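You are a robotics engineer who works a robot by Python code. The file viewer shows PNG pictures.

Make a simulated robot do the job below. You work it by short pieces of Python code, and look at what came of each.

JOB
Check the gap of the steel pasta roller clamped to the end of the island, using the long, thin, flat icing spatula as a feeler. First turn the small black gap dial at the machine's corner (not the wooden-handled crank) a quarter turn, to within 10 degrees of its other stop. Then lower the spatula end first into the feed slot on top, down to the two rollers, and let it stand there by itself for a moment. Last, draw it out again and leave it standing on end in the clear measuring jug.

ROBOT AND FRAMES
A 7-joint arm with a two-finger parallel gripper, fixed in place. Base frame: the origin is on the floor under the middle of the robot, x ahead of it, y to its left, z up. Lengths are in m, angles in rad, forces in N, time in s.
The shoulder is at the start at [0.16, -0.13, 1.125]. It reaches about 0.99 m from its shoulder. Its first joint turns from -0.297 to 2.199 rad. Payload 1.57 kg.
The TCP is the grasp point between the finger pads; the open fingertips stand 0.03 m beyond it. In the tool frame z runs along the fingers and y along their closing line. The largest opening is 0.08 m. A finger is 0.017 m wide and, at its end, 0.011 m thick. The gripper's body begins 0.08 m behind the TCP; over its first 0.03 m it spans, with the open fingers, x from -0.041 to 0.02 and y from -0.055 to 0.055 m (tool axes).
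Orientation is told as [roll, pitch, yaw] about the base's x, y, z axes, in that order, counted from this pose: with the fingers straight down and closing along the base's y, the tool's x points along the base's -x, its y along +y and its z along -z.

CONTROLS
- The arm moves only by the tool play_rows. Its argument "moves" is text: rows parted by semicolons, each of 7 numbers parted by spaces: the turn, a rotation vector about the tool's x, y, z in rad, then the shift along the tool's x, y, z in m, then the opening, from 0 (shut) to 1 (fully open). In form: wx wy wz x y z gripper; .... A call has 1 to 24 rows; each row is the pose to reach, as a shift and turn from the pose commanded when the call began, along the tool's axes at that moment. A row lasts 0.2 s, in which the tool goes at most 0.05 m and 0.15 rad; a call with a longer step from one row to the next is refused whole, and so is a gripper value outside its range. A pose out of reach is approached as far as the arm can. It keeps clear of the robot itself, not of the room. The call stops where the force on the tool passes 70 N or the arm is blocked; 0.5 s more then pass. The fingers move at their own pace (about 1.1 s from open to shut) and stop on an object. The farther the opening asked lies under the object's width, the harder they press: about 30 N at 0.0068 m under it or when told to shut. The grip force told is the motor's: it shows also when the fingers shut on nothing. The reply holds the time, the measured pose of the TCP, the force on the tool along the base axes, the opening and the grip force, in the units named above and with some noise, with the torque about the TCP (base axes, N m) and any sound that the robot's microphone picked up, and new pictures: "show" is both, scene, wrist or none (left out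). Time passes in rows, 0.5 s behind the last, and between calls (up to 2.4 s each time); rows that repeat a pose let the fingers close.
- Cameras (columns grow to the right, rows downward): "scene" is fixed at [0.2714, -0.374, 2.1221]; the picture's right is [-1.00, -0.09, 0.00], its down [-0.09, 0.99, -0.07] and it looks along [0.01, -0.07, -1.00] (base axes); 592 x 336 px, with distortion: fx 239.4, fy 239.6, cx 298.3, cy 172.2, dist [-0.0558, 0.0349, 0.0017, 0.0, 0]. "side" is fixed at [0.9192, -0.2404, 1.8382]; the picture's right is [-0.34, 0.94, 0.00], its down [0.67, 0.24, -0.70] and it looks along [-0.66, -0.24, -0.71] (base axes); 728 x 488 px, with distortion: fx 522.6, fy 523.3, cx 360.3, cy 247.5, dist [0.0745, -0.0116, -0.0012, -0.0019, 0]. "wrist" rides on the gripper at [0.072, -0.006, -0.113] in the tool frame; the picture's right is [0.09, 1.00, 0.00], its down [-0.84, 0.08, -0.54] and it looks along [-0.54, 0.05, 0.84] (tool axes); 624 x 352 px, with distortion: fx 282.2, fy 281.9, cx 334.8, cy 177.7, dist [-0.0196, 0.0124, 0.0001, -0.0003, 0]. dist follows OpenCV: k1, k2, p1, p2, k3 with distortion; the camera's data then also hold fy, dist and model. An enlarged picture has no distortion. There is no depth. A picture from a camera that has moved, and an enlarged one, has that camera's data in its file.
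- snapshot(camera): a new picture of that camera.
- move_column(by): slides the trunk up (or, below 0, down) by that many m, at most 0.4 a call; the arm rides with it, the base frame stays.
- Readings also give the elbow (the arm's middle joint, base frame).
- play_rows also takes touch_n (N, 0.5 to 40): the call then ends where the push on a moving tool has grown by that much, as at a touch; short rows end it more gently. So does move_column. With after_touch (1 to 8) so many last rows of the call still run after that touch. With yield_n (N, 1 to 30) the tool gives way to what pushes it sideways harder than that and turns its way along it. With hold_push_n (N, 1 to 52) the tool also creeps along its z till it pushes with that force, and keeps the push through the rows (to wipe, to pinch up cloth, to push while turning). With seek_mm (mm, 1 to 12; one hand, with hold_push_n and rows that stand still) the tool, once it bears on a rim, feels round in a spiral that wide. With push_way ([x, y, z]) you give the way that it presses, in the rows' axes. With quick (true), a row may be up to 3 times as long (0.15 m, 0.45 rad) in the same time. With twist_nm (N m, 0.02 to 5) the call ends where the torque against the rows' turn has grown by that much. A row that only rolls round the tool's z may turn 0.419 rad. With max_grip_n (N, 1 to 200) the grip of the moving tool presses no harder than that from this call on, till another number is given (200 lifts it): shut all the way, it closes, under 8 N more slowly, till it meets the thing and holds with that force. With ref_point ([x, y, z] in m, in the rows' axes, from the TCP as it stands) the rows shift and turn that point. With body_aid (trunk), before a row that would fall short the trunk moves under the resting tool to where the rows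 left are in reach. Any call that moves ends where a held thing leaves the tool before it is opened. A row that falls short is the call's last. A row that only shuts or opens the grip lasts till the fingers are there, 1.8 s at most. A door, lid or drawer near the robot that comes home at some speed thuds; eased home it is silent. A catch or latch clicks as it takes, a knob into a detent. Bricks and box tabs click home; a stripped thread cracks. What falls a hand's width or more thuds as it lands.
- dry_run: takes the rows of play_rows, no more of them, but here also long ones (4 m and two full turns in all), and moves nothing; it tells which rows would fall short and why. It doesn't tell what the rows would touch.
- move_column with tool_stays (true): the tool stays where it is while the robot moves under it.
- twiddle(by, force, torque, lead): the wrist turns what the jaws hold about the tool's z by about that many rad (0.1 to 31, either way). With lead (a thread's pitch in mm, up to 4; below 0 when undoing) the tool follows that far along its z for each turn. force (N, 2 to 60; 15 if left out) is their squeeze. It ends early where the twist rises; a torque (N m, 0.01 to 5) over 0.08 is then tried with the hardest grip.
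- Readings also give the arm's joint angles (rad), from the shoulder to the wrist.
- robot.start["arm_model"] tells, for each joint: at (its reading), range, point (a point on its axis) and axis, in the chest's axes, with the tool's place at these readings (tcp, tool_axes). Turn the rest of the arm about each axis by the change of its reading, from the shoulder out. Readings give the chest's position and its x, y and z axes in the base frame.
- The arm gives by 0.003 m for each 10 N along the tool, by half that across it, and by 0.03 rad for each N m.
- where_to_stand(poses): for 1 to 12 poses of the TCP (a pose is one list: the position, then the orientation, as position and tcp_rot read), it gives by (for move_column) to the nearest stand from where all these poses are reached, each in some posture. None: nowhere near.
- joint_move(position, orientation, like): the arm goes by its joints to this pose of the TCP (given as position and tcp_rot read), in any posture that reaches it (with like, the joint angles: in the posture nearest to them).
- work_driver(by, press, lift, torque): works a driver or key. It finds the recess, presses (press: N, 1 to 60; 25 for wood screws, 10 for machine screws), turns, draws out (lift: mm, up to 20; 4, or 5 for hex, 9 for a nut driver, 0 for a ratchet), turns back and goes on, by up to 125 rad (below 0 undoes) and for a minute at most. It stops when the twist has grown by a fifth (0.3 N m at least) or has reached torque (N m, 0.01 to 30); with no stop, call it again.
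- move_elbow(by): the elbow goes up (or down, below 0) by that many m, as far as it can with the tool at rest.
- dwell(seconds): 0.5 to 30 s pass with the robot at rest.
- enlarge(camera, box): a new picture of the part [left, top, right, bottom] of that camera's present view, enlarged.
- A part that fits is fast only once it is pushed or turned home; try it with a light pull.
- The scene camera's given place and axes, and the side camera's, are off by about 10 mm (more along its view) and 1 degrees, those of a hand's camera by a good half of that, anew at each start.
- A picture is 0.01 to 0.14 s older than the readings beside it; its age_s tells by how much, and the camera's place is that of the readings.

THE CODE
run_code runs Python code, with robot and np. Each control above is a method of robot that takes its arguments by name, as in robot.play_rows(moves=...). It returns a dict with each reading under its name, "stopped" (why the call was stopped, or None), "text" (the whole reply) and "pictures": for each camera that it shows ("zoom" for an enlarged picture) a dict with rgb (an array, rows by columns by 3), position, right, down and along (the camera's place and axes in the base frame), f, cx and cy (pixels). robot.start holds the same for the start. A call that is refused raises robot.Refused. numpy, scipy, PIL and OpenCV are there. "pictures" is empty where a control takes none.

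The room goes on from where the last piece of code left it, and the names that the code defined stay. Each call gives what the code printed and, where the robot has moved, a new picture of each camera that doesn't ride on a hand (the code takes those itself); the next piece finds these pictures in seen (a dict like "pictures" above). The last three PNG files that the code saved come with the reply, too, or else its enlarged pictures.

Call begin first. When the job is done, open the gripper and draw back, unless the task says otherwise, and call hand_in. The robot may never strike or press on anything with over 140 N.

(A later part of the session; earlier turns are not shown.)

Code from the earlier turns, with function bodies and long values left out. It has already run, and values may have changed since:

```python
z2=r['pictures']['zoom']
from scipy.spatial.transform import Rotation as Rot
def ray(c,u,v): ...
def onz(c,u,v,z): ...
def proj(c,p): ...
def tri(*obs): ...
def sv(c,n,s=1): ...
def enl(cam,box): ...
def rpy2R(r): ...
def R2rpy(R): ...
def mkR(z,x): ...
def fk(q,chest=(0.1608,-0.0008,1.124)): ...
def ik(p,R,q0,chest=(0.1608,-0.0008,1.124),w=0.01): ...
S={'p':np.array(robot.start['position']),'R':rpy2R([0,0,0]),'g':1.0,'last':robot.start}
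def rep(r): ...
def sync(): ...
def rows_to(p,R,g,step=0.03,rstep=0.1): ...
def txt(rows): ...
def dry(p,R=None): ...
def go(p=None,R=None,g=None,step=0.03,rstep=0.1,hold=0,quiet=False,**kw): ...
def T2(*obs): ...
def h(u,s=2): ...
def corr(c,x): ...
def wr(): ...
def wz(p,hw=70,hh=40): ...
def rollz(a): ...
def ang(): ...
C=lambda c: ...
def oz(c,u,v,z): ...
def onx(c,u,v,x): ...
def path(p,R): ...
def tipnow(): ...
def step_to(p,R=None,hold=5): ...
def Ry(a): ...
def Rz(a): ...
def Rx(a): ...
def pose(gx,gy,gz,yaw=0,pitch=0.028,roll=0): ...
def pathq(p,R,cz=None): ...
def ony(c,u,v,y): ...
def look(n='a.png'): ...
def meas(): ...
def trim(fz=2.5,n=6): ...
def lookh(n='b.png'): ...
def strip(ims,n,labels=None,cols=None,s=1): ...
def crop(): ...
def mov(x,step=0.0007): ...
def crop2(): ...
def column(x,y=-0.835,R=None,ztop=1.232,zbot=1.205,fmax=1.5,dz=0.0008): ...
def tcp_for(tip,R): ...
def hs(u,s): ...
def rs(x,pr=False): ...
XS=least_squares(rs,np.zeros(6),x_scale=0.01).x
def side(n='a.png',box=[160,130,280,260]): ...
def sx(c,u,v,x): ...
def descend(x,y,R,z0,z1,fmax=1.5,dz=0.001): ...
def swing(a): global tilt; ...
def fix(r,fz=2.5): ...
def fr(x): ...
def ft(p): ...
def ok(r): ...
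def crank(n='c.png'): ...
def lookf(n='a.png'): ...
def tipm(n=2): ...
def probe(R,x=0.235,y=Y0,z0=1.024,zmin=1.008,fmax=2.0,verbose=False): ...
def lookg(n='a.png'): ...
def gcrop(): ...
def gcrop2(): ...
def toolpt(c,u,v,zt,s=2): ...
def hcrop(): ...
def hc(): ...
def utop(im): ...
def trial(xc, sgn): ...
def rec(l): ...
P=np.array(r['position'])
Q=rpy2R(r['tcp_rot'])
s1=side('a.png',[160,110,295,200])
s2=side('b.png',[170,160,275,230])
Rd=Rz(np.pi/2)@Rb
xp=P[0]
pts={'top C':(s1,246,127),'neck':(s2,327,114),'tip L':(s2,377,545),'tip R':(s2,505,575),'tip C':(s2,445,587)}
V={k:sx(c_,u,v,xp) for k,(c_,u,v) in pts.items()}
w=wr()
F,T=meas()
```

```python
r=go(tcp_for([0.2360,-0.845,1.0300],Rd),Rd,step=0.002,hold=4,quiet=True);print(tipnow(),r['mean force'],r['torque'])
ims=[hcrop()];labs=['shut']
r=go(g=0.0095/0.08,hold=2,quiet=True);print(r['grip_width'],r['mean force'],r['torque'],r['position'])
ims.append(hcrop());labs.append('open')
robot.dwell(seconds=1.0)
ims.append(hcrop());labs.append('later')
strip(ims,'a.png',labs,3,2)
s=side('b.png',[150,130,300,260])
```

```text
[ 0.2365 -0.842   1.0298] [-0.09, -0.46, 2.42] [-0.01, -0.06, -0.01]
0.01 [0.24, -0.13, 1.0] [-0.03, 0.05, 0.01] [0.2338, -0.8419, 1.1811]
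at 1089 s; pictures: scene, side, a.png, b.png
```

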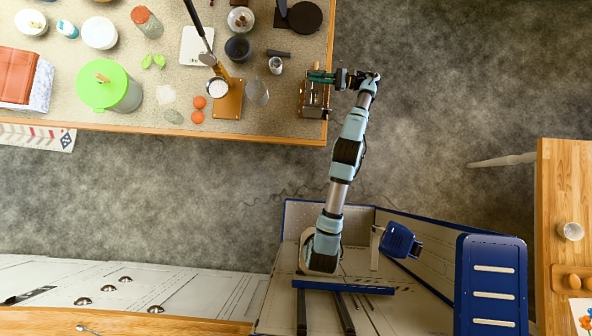

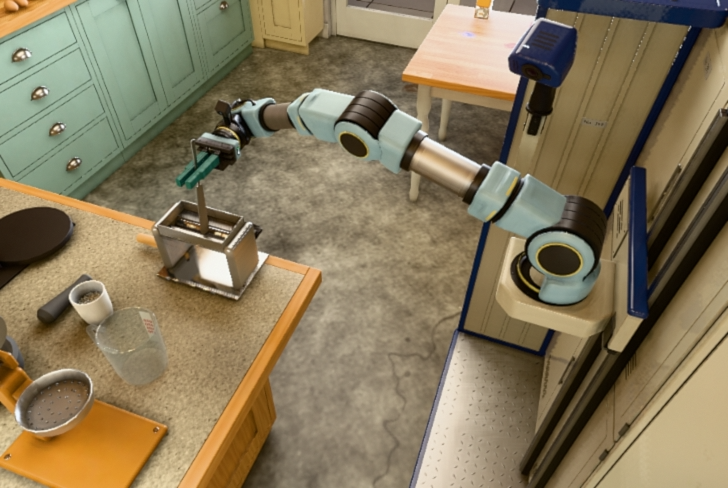

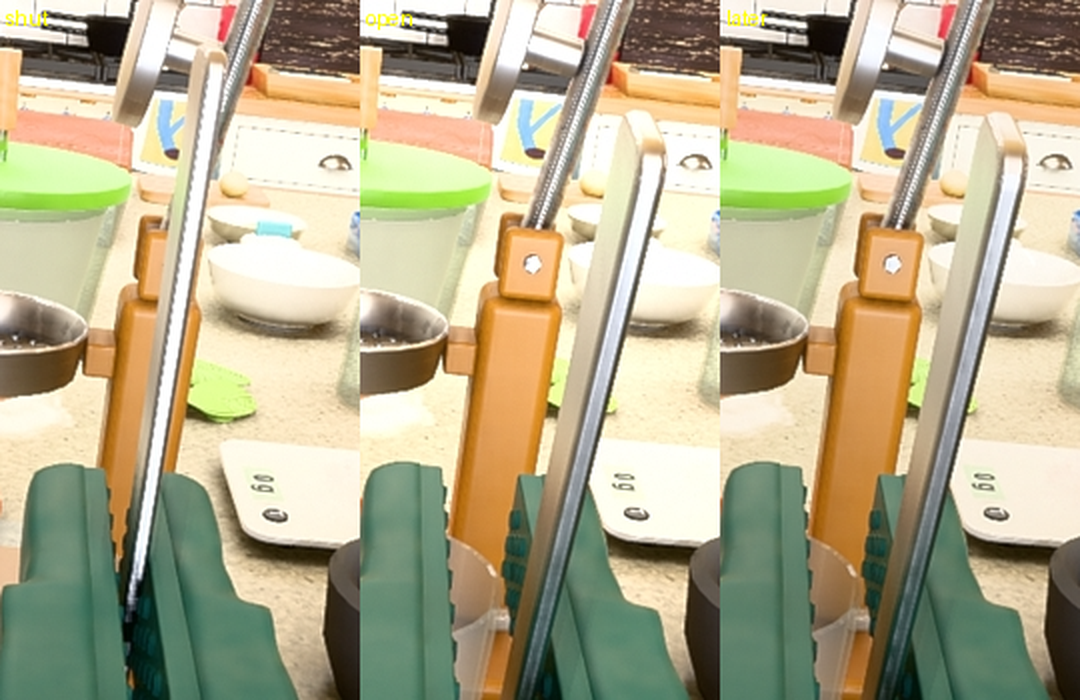

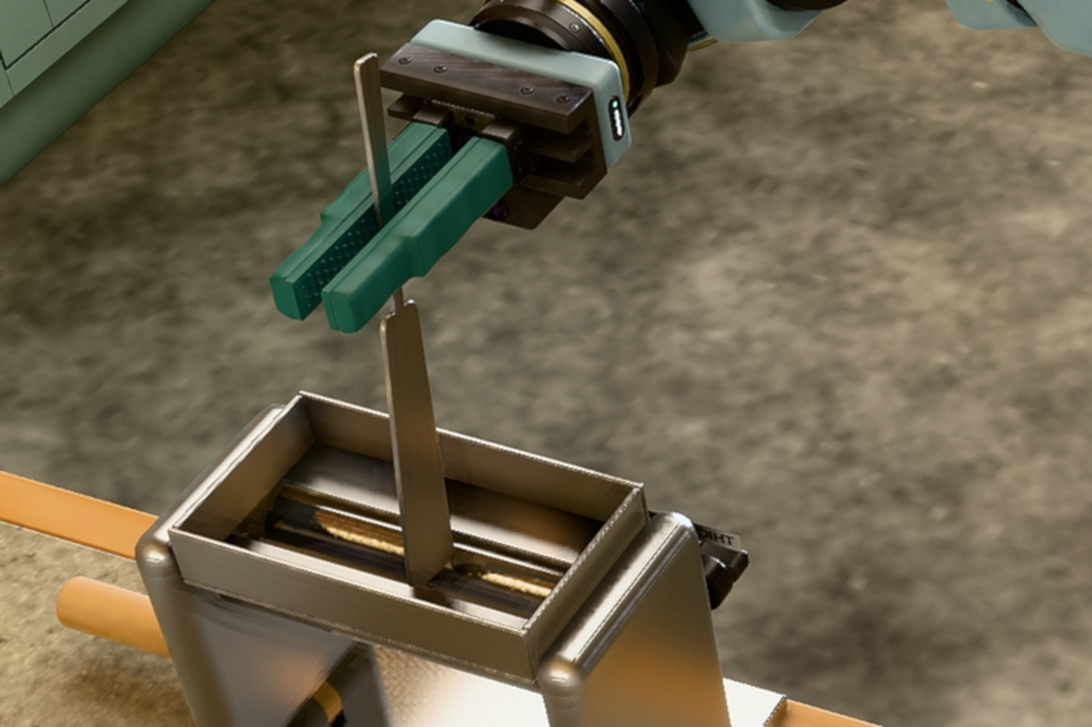

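```python
r=go(g=0.0,hold=3)
r=go(S['p']+[0,0,0.012],step=0.003,hold=3)
r=S['last'];P=np.array(r['position']);Q=rpy2R(r['tcp_rot'])
s1=side('a.png',[160,125,250,195]); s2=side('b.png',[170,180,250,245])
```

```text
t 1090.5 pos [0.234, -0.8415, 1.1828] rpy [2.515, 1.563, -0.627] F [0.1, -0.1, 1.9] T [-0.05, 0.02, -0.02] w 0.0028 gf 30.1 stop None
  q [1.665, 1.211, -0.304, 0.836, -1.4, -1.883, -2.039] elb [0.1122, -0.5156, 1.2976] chest [0.1579, -0.0007, 1.1948]
   {'mean force': [0.22, -0.3, 0.82], "joints allow a turn about the tool's z of": [5.061, -0.873]}
t 1092.2 pos [0.2335, -0.8411, 1.1942] rpy [2.707, 1.564, -0.433] F [0.5, 0.1, -0.6] T [0.0, 0.0, 0.01] w 0.0028 gf 29.7 stop None
  q [1.665, 1.194, -0.305, 0.841, -1.4, -1.885, -2.025] elb [0.1101, -0.5144, 1.3084] chest [0.1579, -0.0008, 1.1948]
   {'mean force': [-0.29, 0.1, -0.63], "joints allow a turn about the tool's z of": [4.887, -0.873]}
at 1092 s; pictures: scene, side, a.png, b.png
```

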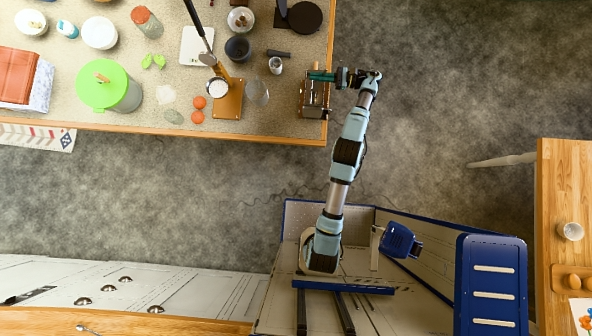

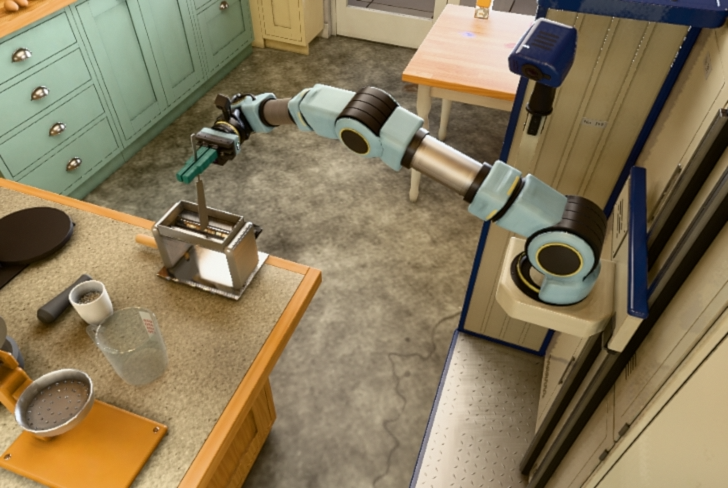

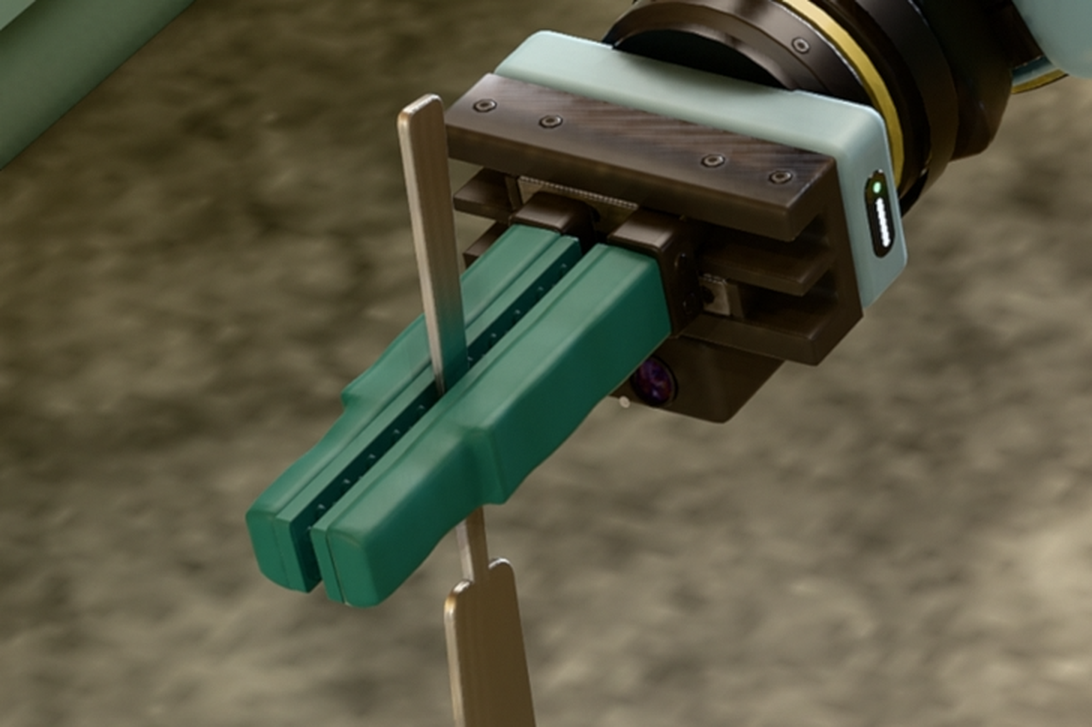

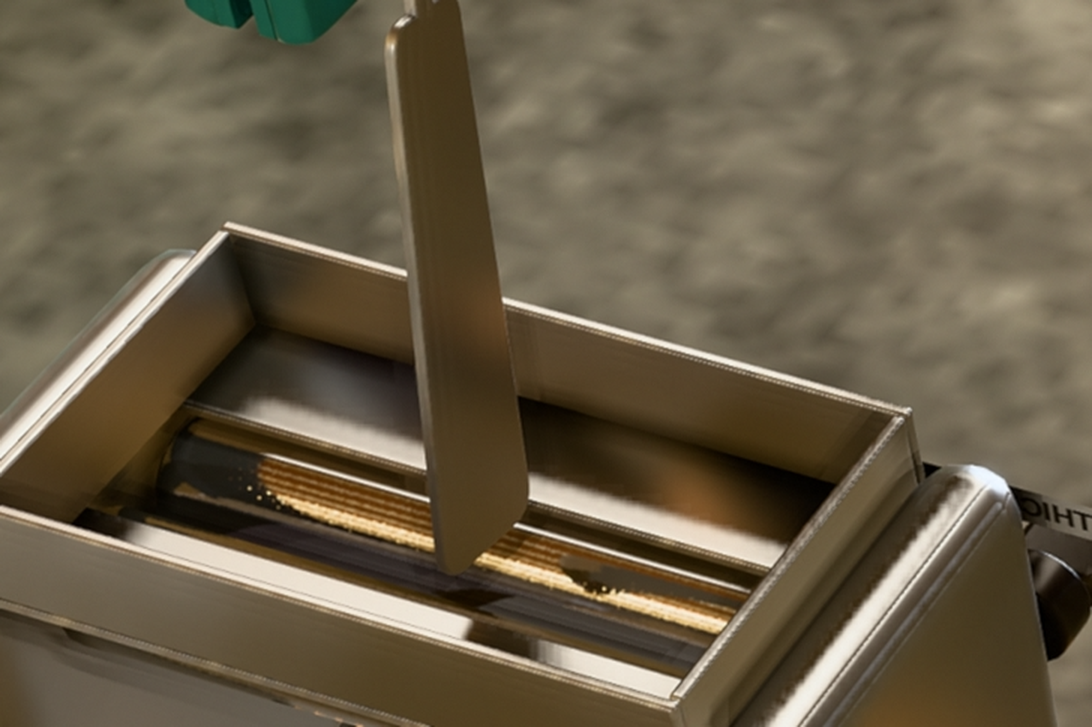

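```python
def sy(c,u,v,y):
    o_,d_=ray(c,hs(u,1.5),hs(v,1.5));return o_+d_*(y-o_[1])/d_[1]
yp=P[1]-0.004
pts={'top C':(s1,423,104),'neck':(s1,479,572),'tip +x':(s2,445,560),'tip -x':(s2,527,500),'tip C':(s2,492,547),'ftip':(s1,303,522)}
V={k:sy(c_,u,v,yp) for k,(c_,u,v) in pts.items()}
for k in V: print(k,np.round(V[k],4),np.round(Q.T@(V[k]-P),4))
crank('c.png')
```

```text
top C [ 0.2003 -0.8451  1.2519] [ 0.0579  0.0041 -0.0329]
neck [ 0.2166 -0.8451  1.1542] [-0.0399  0.0039 -0.0171]
tip +x [ 0.2487 -0.8451  1.0432] [-0.1511  0.0036  0.0143]
tip -x [ 0.2219 -0.8451  1.036 ] [-0.1581  0.0035 -0.0126]
tip C [ 0.235  -0.8451  1.0347] [-0.1595  0.0035  0.0005]
ftip [ 0.2605 -0.8451  1.1974] [0.0031 0.0041 0.0271]
at 1092 s; pictures: c.png
```

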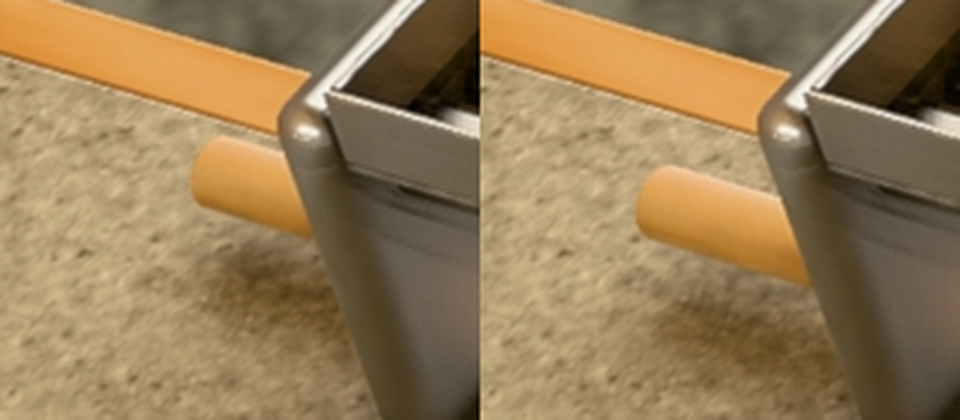

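```python
TIP=np.array([-0.155,0.0,0.003]);TOP=np.array([0.062,0,-0.030]);dvec=(TIP-TOP)/np.linalg.norm(TIP-TOP)
k4=enl('side',[130,180,330,360])
def cpt(c,u,v):
    o_,d_=ray(corr(c,XS),60+u/3,90+v/3);return o_+d_*(-1.05-o_[1])/d_[1]
pa,pb=cpt(z2,212,172),cpt(k4,178,200);print(pa,pb,np.degrees(np.arcsin((pb[0]-pa[0])/0.078)))
r=go(S['p']+[0,0,0.06],step=0.015,quiet=True)
Rlv=mkR([0,-1,0],[0,0,1])
Rp=Rx(np.radians(8.7))@Rlv;print(Rp@dvec)
dry(tcp_for([0.26,-0.86,1.12],Rp),Rp)
r=go(tcp_for([0.26,-0.86,1.12],Rp),Rp,step=0.015,rstep=0.07,hold=1)
Rk=Rx(np.radians(20))@Rlv
for t in [[0.275,-1.02,1.10],[0.275,-1.022,0.93],[0.228,-1.022,0.93]]:
    p_=tcp_for(t,Rk);print(p_,'wrist',p_+Rk@[0,0,-0.225],'corner',p_+Rk@[-0.041,0,-0.08],p_+Rk@[-0.045,0,-0.13]);dry(p_,Rk)
```

```text
[ 0.2179 -1.05    0.9318] [ 0.2334 -1.05    0.9339] 11.42595024293745
[ 0.      0.0009 -1.    ]
every row is in reach
t 1098.8 pos [0.26, -0.8756, 1.2732] rpy [0.002, 1.417, 1.575] F [-0.1, 1.0, -0.4] T [0.02, 0.01, -0.01] w 0.0028 gf 30.1 stop None
  q [0.888, 0.648, -0.691, 1.765, 0.059, -0.545, -2.787] elb [0.3073, -0.3538, 1.4962] chest [0.1599, -0.0009, 1.1947]
   {"joints allow a turn about the tool's z of": [6.283, -2.269]}
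[ 0.275  -1.0702  1.2467] wrist [ 0.275  -0.8588  1.3236] corner [ 0.275  -0.981   1.2355] [ 0.275  -0.9326  1.2489]
every row is in reach
[ 0.275  -1.0722  1.0767] wrist [ 0.275  -0.8608  1.1536] corner [ 0.275  -0.983   1.0655] [ 0.275  -0.9346  1.0789]
every row is in reach
[ 0.228  -1.0722  1.0767] wrist [ 0.228  -0.8608  1.1536] corner [ 0.228  -0.983   1.0655] [ 0.228  -0.9346  1.0789]
every row is in reach
at 1099 s; pictures: scene, side, 1344_zoom.png
```

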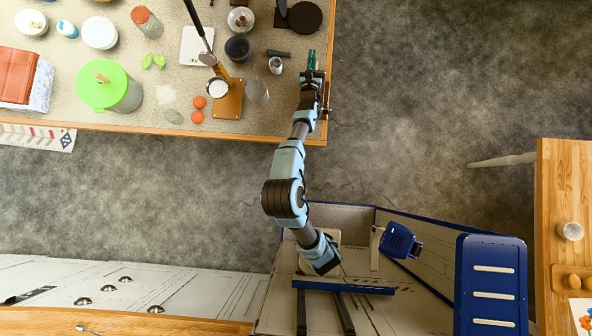

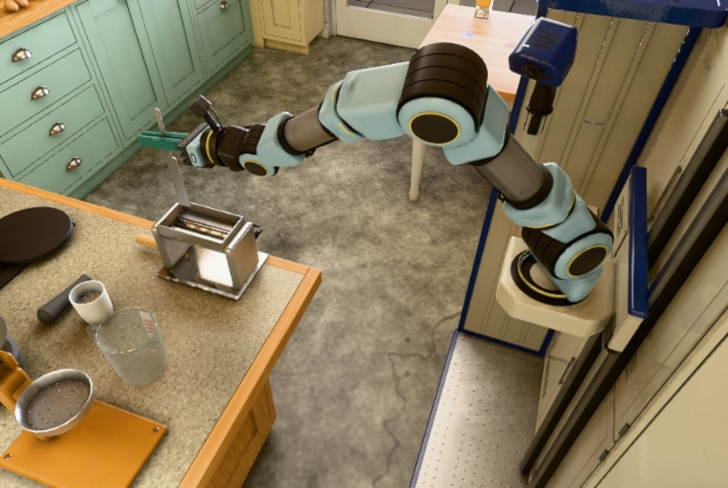

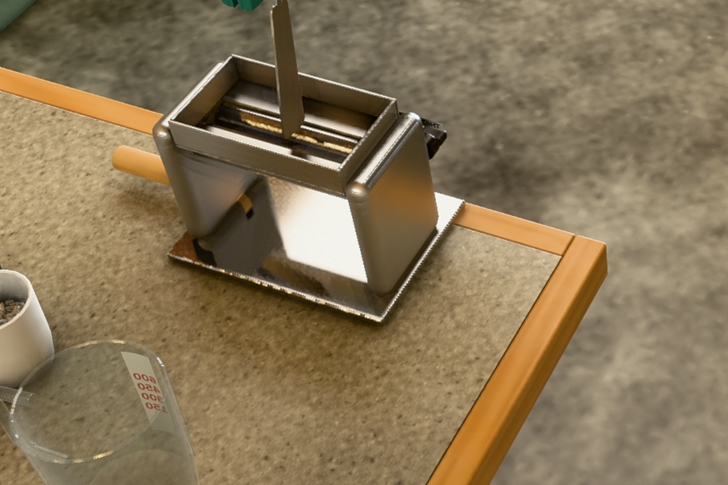

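```python
r=go(tcp_for([0.275,-1.022,1.11],Rk),Rk,step=0.02,rstep=0.05,quiet=True)
r=go(tcp_for([0.275,-1.022,0.97],Rk),Rk,step=0.015,hold=1,touch_n=5)
s=side('a.png',[60,130,260,300])
print(tipnow())
```

```text
t 1107.3 pos [0.2758, -1.0685, 1.1154] rpy [-0.005, 1.227, 1.561] F [0.3, -0.5, -0.6] T [0.01, 0.0, 0.03] w 0.0028 gf 30.5 stop None
  q [1.253, 1.255, -0.473, 0.756, -0.305, -0.028, -2.358] elb [0.2663, -0.5115, 1.2909] chest [0.1599, -0.0013, 1.1947]
   {"joints allow a turn about the tool's z of": [6.283, -2.793]}
[ 0.2763 -1.0191  0.9685]
at 1107 s; pictures: scene, side, a.png
```

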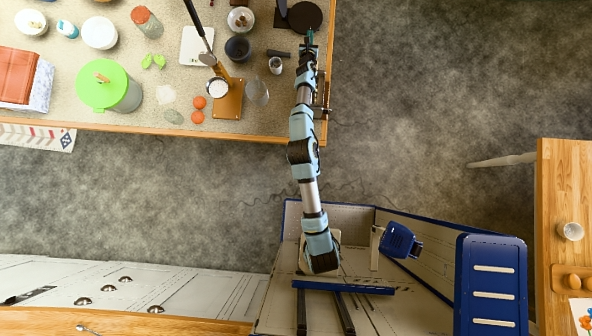

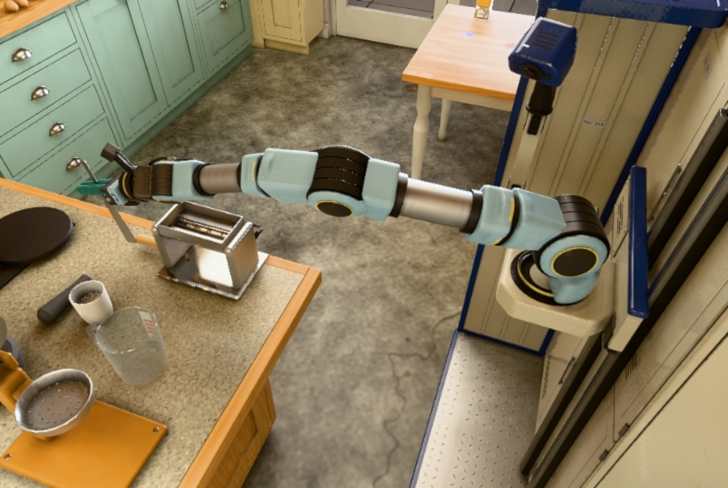

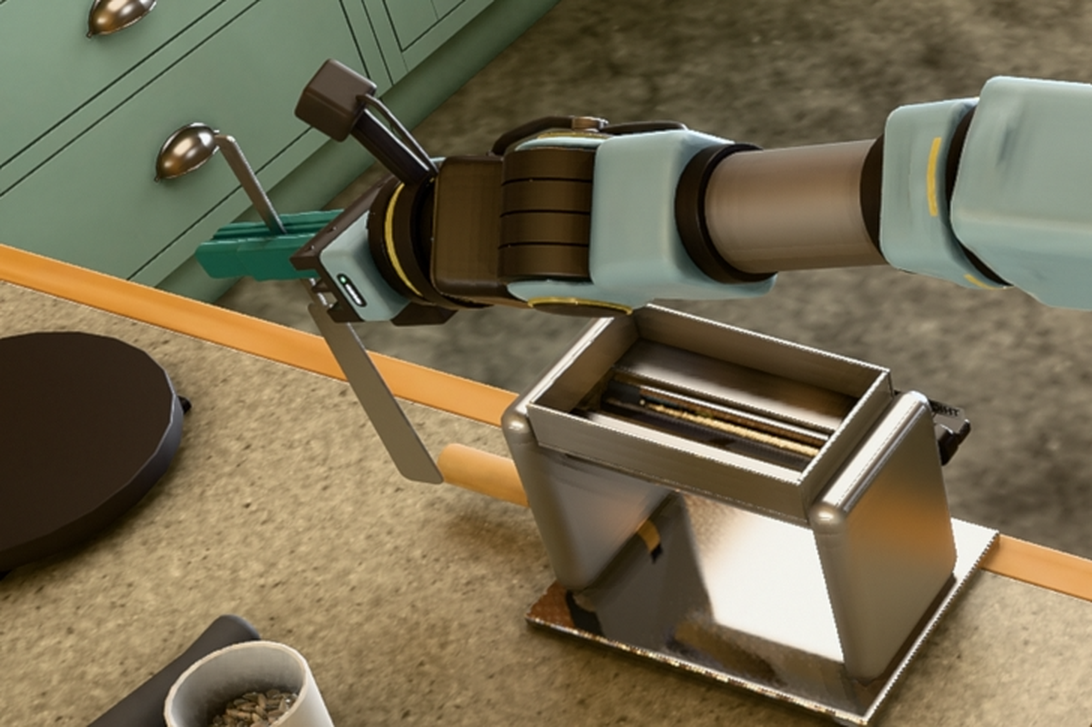

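```python
r=go(tcp_for([0.272,-1.026,0.930],Rk),Rk,step=0.008,hold=1,touch_n=4);print(tipnow())
if not r['stopped']:
    r=go(tcp_for([0.254,-1.026,0.929],Rk),Rk,step=0.004,hold=2,quiet=True);print(tipnow(),r['mean force'])
    for x in [0.250,0.246,0.243,0.240,0.237]:
        r=go(tcp_for([x,-1.026,0.929],Rk),Rk,step=0.0015,hold=2,quiet=True);print(x,tipnow(),r['mean force'],r['torque'])
        if np.linalg.norm(r['mean force'])>4: break
crank('c.png');s=side('a.png',[80,170,220,290])
```

```text
t 1109.9 pos [0.2729, -1.0721, 1.0763] rpy [-0.006, 1.228, 1.564] F [-0.6, 0.3, -0.3] T [0.01, -0.02, -0.01] w 0.0028 gf 30.3 stop None
  q [1.25, 1.339, -0.536, 0.709, -0.276, -0.054, -2.314] elb [0.2654, -0.5152, 1.2561] chest [0.1599, -0.0013, 1.1947]
   {"joints allow a turn about the tool's z of": [6.283, -2.793]}
[ 0.2733 -1.0228  0.9293]
[ 0.2543 -1.0236  0.9283] [0.18, 0.33, -0.31]
0.25 [ 0.25   -1.0246  0.9301] [0.32, -0.34, -0.49] [0.0, -0.01, -0.01]
0.246 [ 0.2468 -1.0247  0.928 ] [0.82, -0.05, -0.22] [0.01, -0.12, -0.05]
0.243 [ 0.2434 -1.0237  0.9299] [1.65, -0.19, -0.02] [-0.04, -0.13, -0.08]
0.24 [ 0.2403 -1.024   0.9299] [1.45, 0.12, -0.32] [0.04, -0.2, -0.05]
0.237 [ 0.2378 -1.0255  0.9288] [1.21, 0.01, -0.15] [0.0, -0.18, -0.07]
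at 1117 s; pictures: scene, side, c.png, a.png
```

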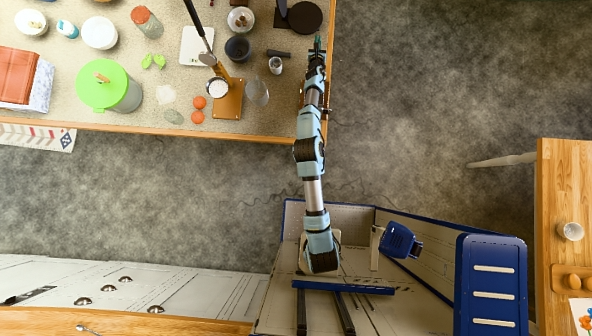

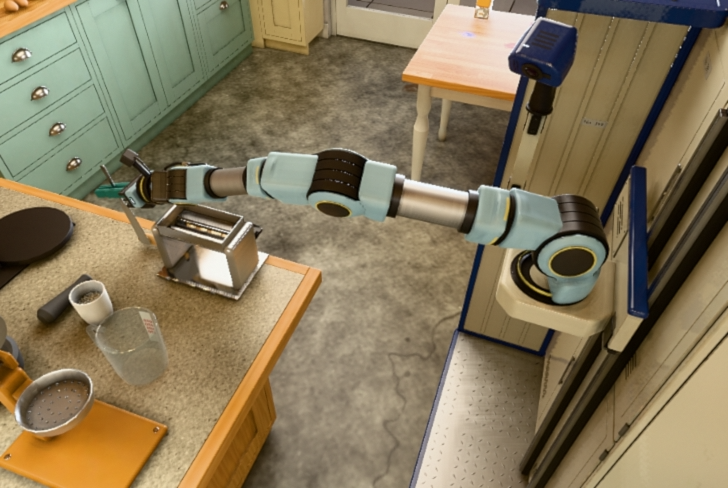

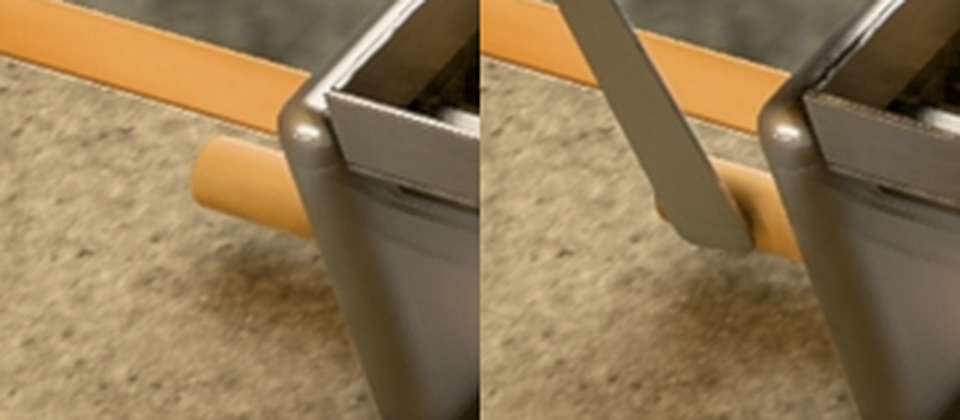

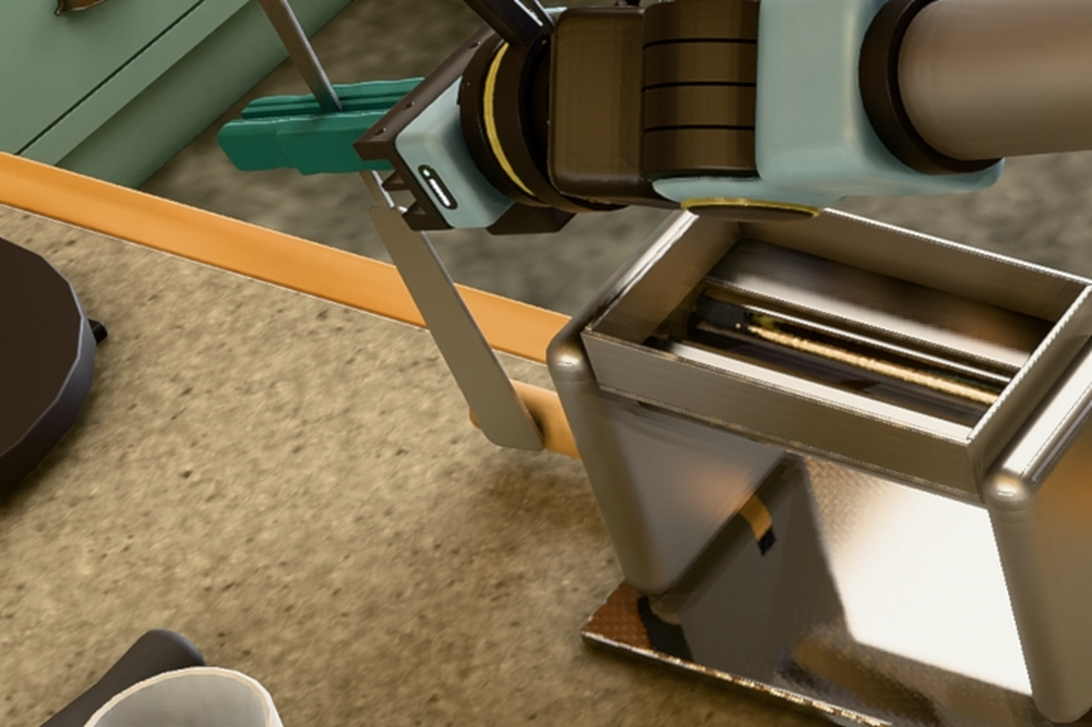

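```python
for x in [0.234,0.2315,0.2298]:
    r=go(tcp_for([x,-1.026,0.929],Rk),Rk,step=0.0012,hold=2,quiet=True);print(x,tipnow(),r['mean force'])
r=go(tcp_for([0.265,-1.026,0.931],Rk),Rk,step=0.008,hold=1,quiet=True)
crank('c.png')
```

```text
0.234 [ 0.2351 -1.0242  0.9292] [2.08, 0.22, -0.7]
0.2315 [ 0.2325 -1.0241  0.927 ] [1.41, -0.1, -0.37]
0.2298 [ 0.2296 -1.0241  0.9284] [1.49, -0.15, -0.65]
at 1122 s; pictures: scene, side, c.png
```

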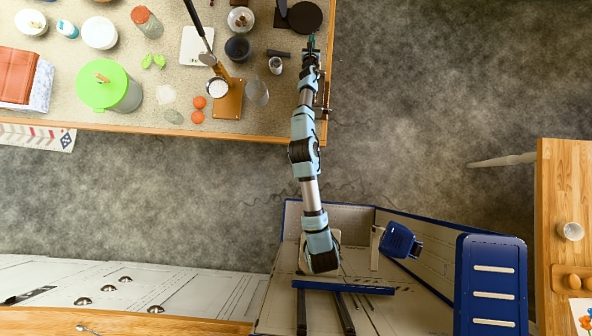

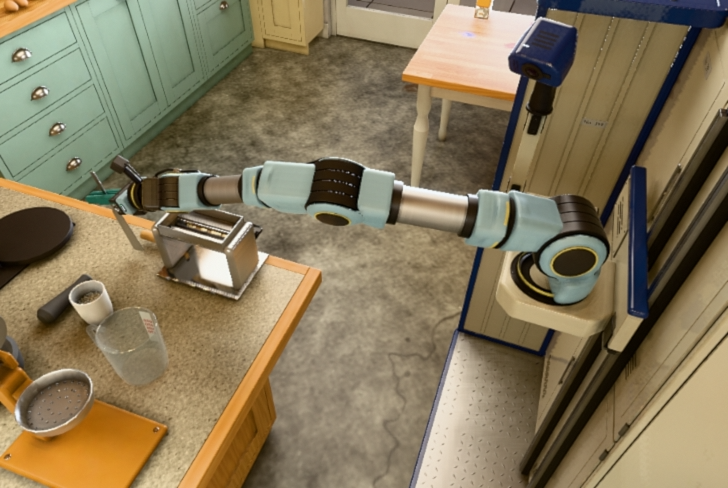

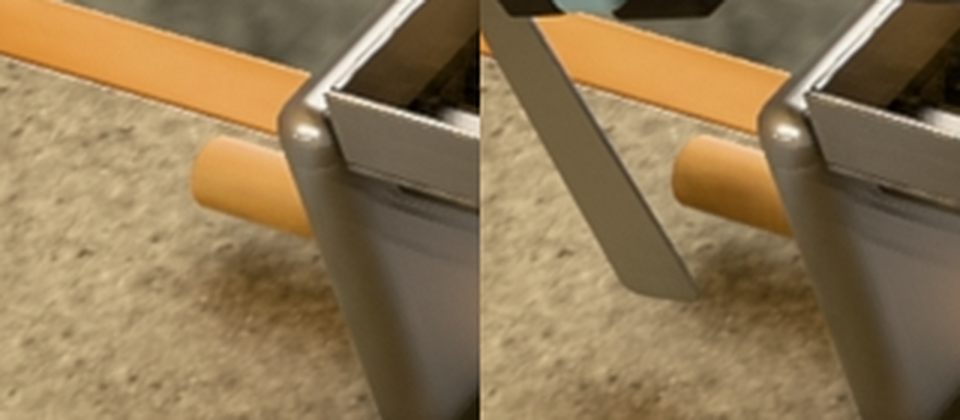

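```python
r=go(tcp_for([0.272,-1.024,1.11],Rk),Rk,step=0.02,quiet=True)
Rj=Rz(np.radians(20))@Rp
dry(tcp_for([0.40,-0.80,1.10],Rj),Rj)
r=go(tcp_for([0.33,-0.88,1.11],Rp),Rp,step=0.02,rstep=0.05,quiet=True)
r=go(tcp_for([0.40,-0.78,1.10],Rj),Rj,step=0.02,rstep=0.05,hold=1)
s1=side('a.png',[40,270,230,420]);sc=corr(enl('scene',[195,50,300,125]),XS) if False else enl('scene',[195,50,300,125]);sv(sc,'b.png',2)
w=wr();sv(w,'w.png',2)
```

```text
every row is in reach
t 1129.4 pos [0.4064, -0.794, 1.2518] rpy [0.004, 1.42, 1.928] F [1.6, -0.4, -0.9] T [-0.02, -0.02, 0.0] w 0.0028 gf 29.5 stop None
  q [0.541, 0.681, -0.904, 1.946, -0.232, -0.771, -2.47] elb [0.3789, -0.2962, 1.4924] chest [0.1609, -0.0014, 1.1951]
   {"joints allow a turn about the tool's z of": [6.283, -2.094]}
at 1129 s; pictures: scene, side, a.png, b.png, w.png
```

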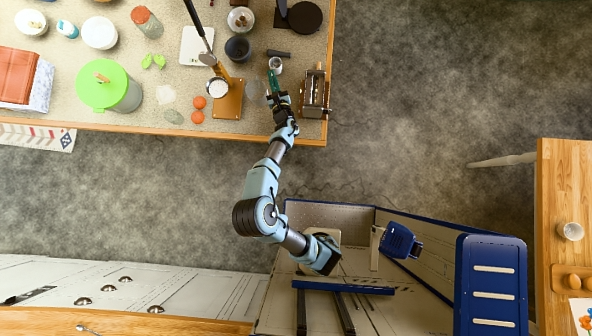

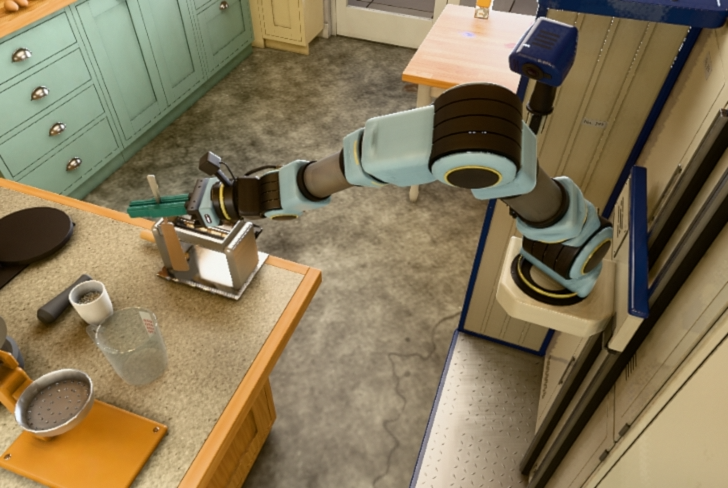

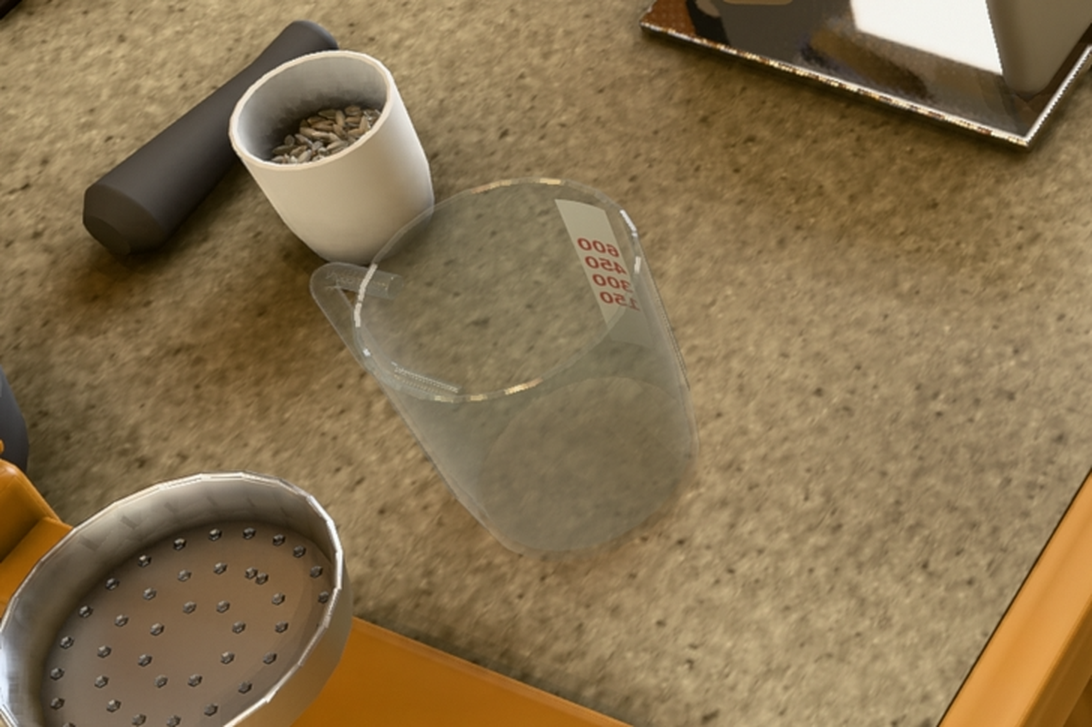

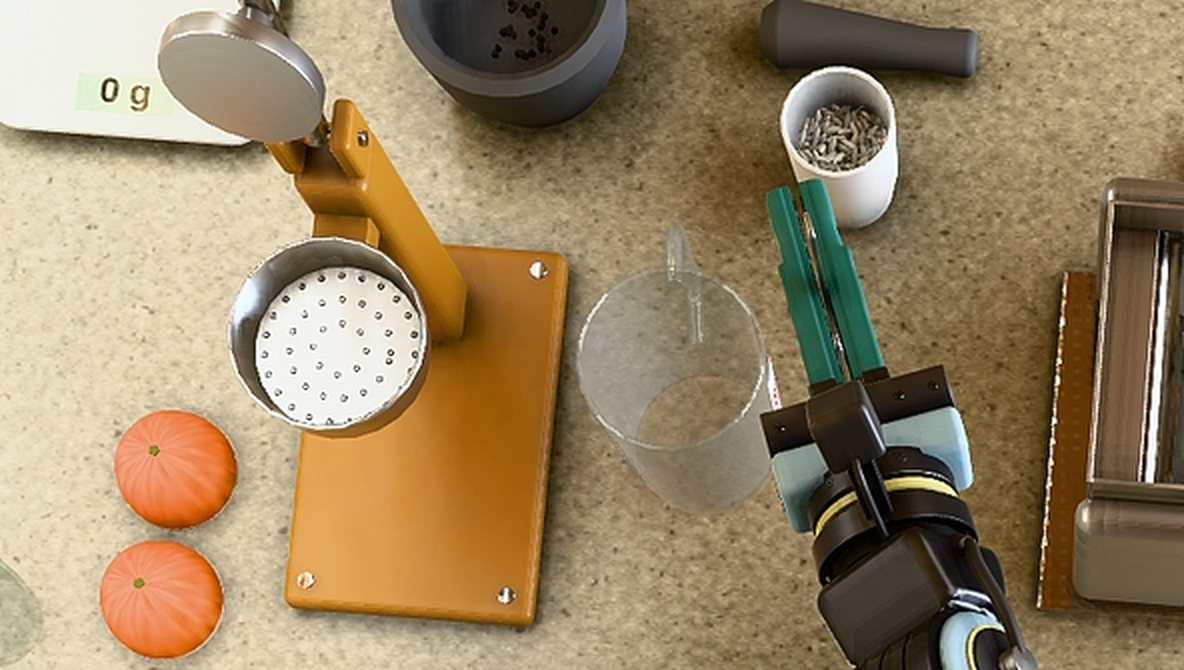

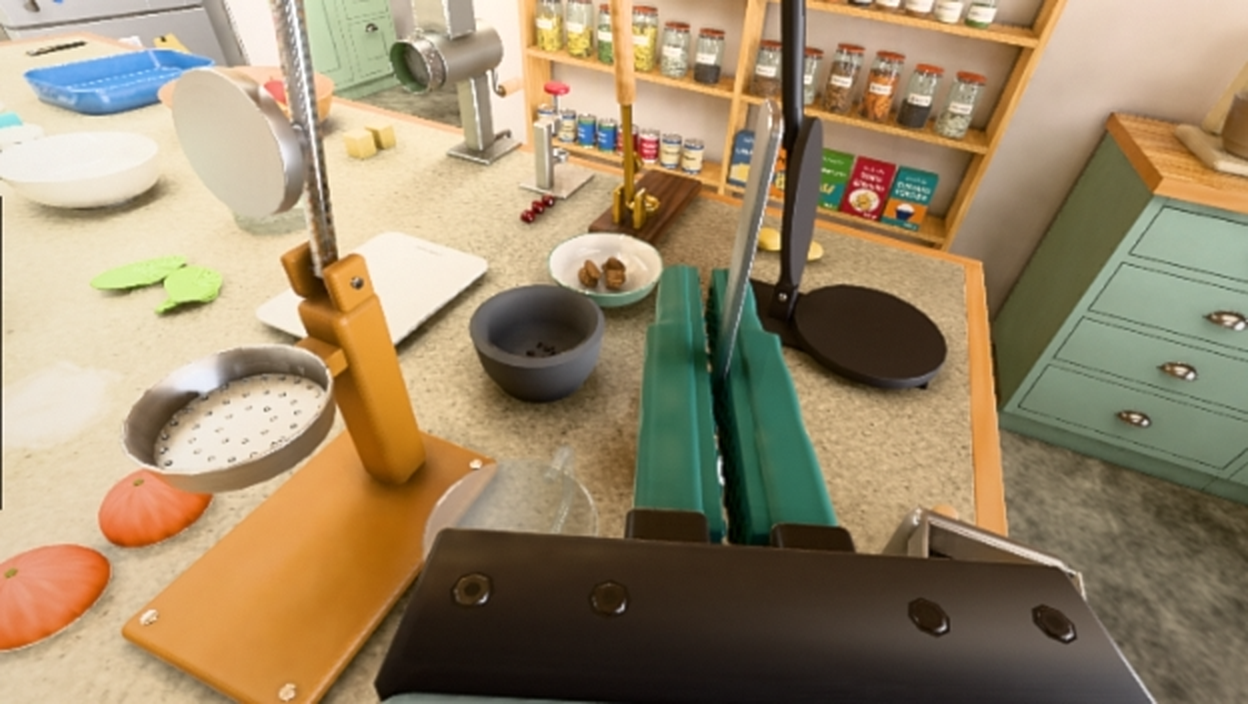

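```python
def sz(c,u,v,z):
    o_,d_=ray(c,hs(u,1.5),hs(v,1.5));return o_+d_*(z-o_[2])/d_[2]
def circ(Pn):
    Pn=np.array(Pn);A=np.c_[2*Pn[:,0],2*Pn[:,1],np.ones(len(Pn))];b=(Pn[:,:2]**2).sum(1);s_=np.linalg.lstsq(A,b,rcond=None)[0]
    rr=np.sqrt(s_[2]+s_[0]**2+s_[1]**2);return s_[:2],rr,np.std(np.hypot(Pn[:,0]-s_[0],Pn[:,1]-s_[1]))
rimp=[(540,180),(625,215),(638,265),(600,335),(520,388),(450,400),(390,378),(357,318),(375,262),(435,207),(485,186)]
botp=[(480,480),(510,543),(570,552),(650,515),(693,450),(680,400),(620,377),(540,400)]
for z in [1.025,1.03,1.034,1.04]: print(z,circ([sz(s1,u,v,z) for u,v in rimp]))
for z in [0.91,0.915]: print(z,circ([sz(s1,u,v,z) for u,v in botp]))
JC=np.array([0.5147,-0.830,0])
r=go(tcp_for([0.5147,-0.830,1.075],Rj),Rj,step=0.015,hold=2)
print(tipnow())
s2=side('a.png',[40,230,230,420]);sc=enl('scene',[215,55,300,125]);sv(sc,'b.png',2)
```

```text
1.025 (array([ 0.5093, -0.8386]), np.float64(0.05077161640191714), np.float64(0.0005257091646305215))
1.03 (array([ 0.5119, -0.8349]), np.float64(0.05045375866551767), np.float64(0.0005224179413661428))
1.034 (array([ 0.5139, -0.8319]), np.float64(0.05019947247641407), np.float64(0.0005197849627546216))
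1.04 (array([ 0.5169, -0.8275]), np.float64(0.04981804319273102), np.float64(0.0005158354948374339))
0.91 (array([ 0.5122, -0.8334]), np.float64(0.04163396520933912), np.float64(0.000738166975421264))
0.915 (array([ 0.5144, -0.8302]), np.float64(0.04140612182440505), np.float64(0.0007341273298704917))
t 1132.0 pos [0.5218, -0.8443, 1.2275] rpy [0.006, 1.422, 1.928] F [0.1, 0.8, -0.9] T [0.01, 0.01, 0.02] w 0.0028 gf 30.5 stop None
  q [0.504, 0.901, -0.873, 1.609, -0.051, -0.555, -2.45] elb [0.4355, -0.3169, 1.4277] chest [0.161, -0.0014, 1.195]
   {'mean force': [0.26, 0.01, -0.55], "joints allow a turn about the tool's z of": [6.283, -2.443]}
[ 0.5148 -0.8256  1.0738]
at 1132 s; pictures: scene, side, a.png, b.png
```

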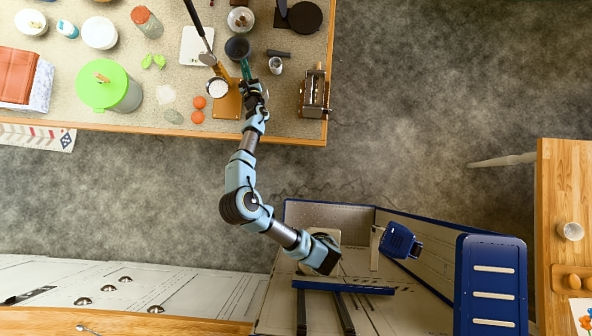

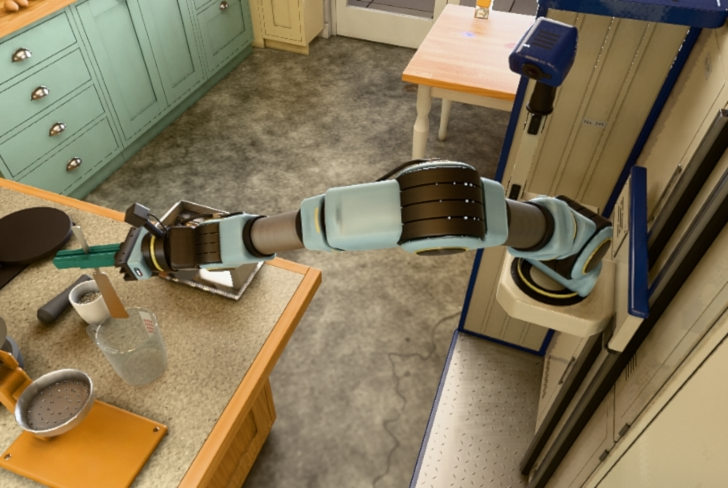

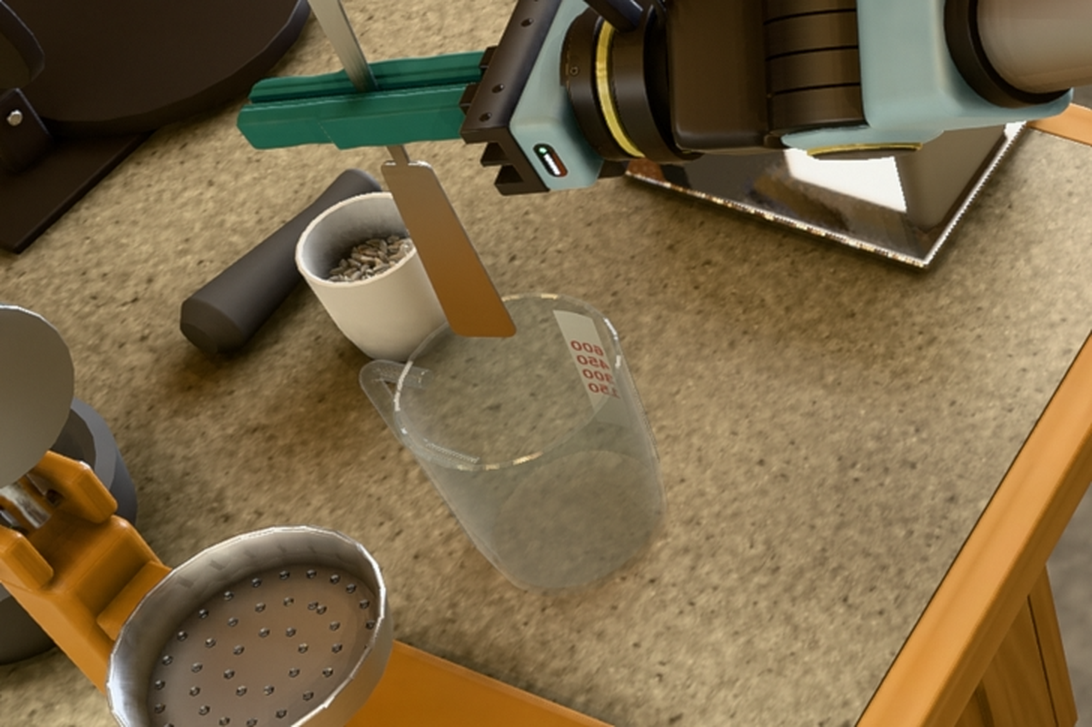

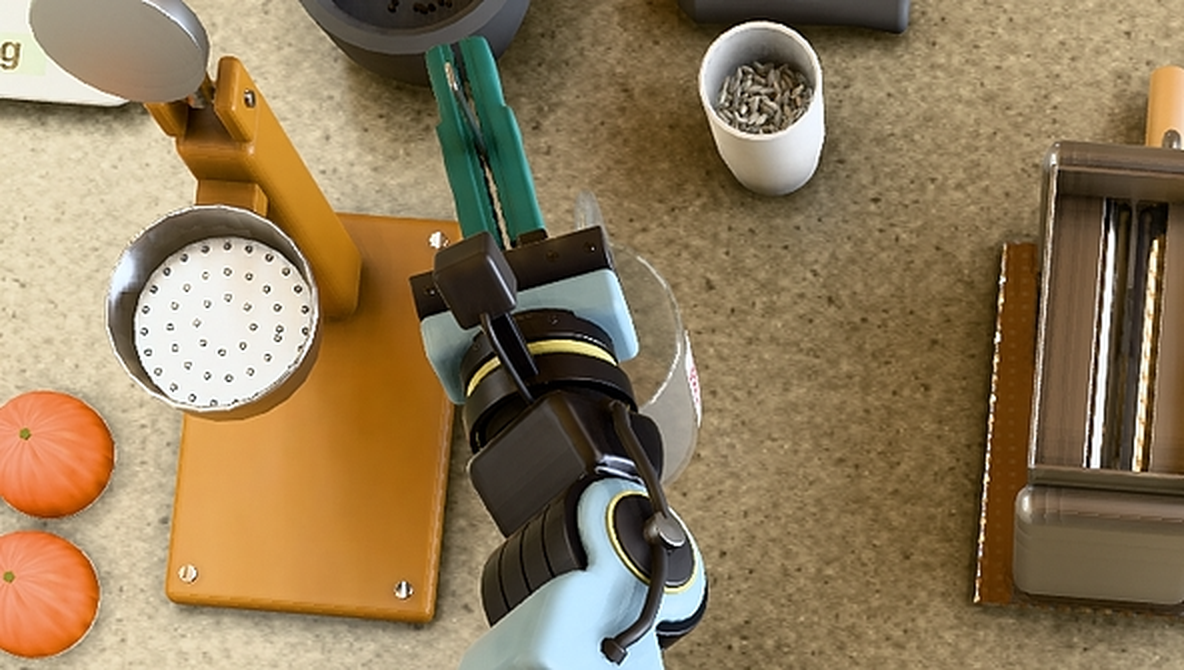

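```python
t=tipnow();print('cam tip',sz(s2,485,336,t[2]-0.003),'kin',t)
a20=np.radians(20);Ld=np.array([-np.cos(a20),-np.sin(a20),0]);ax=np.array([np.sin(a20),-np.cos(a20),0])
Rjl=Rot.from_rotvec(ax*np.radians(14)).as_matrix()@Rj;print(Rjl@dvec)
JC=np.array([0.514,-0.8315,0])
pf=tcp_for(JC+Ld*0.012+[0,0,0.915],Rjl)
for nm,q in [('tcp',[0,0,0]),('ftip',[-0.009,0.03,0.03]),('ftip2',[-0.009,-0.03,0.03]),('blk',[-0.045,-0.02,-0.08]),('blk2',[-0.045,0.02,-0.08]),('body',[-0.022,-0.055,-0.08]),('body2',[-0.022,0.055,-0.08]),('wrist',[0,0,-0.225])]:
    w_=pf+Rjl@q;print(nm,np.round(w_,3),'r from jug',round(np.hypot(*(w_-JC)[:2]),3))
dry(pf,Rjl)
r=go(tcp_for(JC+Ld*0.005+[0,0,1.06],Rjl),Rjl,step=0.01,rstep=0.05,quiet=True)
r=go(tcp_for(JC+Ld*0.004+[0,0,0.955],Rjl),Rjl,step=0.01,hold=2,touch_n=2.5);print(tipnow())
s2=side('a.png',[40,250,230,420]);sc=enl('scene',[215,55,300,125]);sv(sc,'b.png',2)
```

```text
cam tip [ 0.5169 -0.8297  1.0708] kin [ 0.5148 -0.8256  1.0738]
[ 0.227   0.0836 -0.9703]
tcp [ 0.475 -0.868  1.064] r from jug 0.053
ftip [ 0.46  -0.903  1.044] r from jug 0.089
ftip2 [ 0.515 -0.883  1.058] r from jug 0.052
blk [ 0.471 -0.778  1.038] r from jug 0.069
blk2 [ 0.435 -0.791  1.028] r from jug 0.089
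body [ 0.499 -0.771  1.068] r from jug 0.062
body2 [ 0.399 -0.808  1.041] r from jug 0.118
wrist [ 0.391 -0.661  1.097] r from jug 0.21
every row is in reach
t 1137.9 pos [0.4832, -0.8602, 1.1032] rpy [-1.03, 1.289, 0.907] F [0.5, -0.9, -0.4] T [-0.02, 0.0, -0.02] w 0.0028 gf 29.8 stop None
  q [0.681, 1.056, -0.7, 1.634, 0.017, -0.815, -2.304] elb [0.429, -0.3801, 1.3672] chest [0.1604, -0.0, 1.1951]
   {'mean force': [-0.23, -0.1, -0.7], "joints allow a turn about the tool's z of": [6.283, -2.094]}
[ 0.5109 -0.829   0.9539]
at 1138 s; pictures: scene, side, a.png, b.png
```

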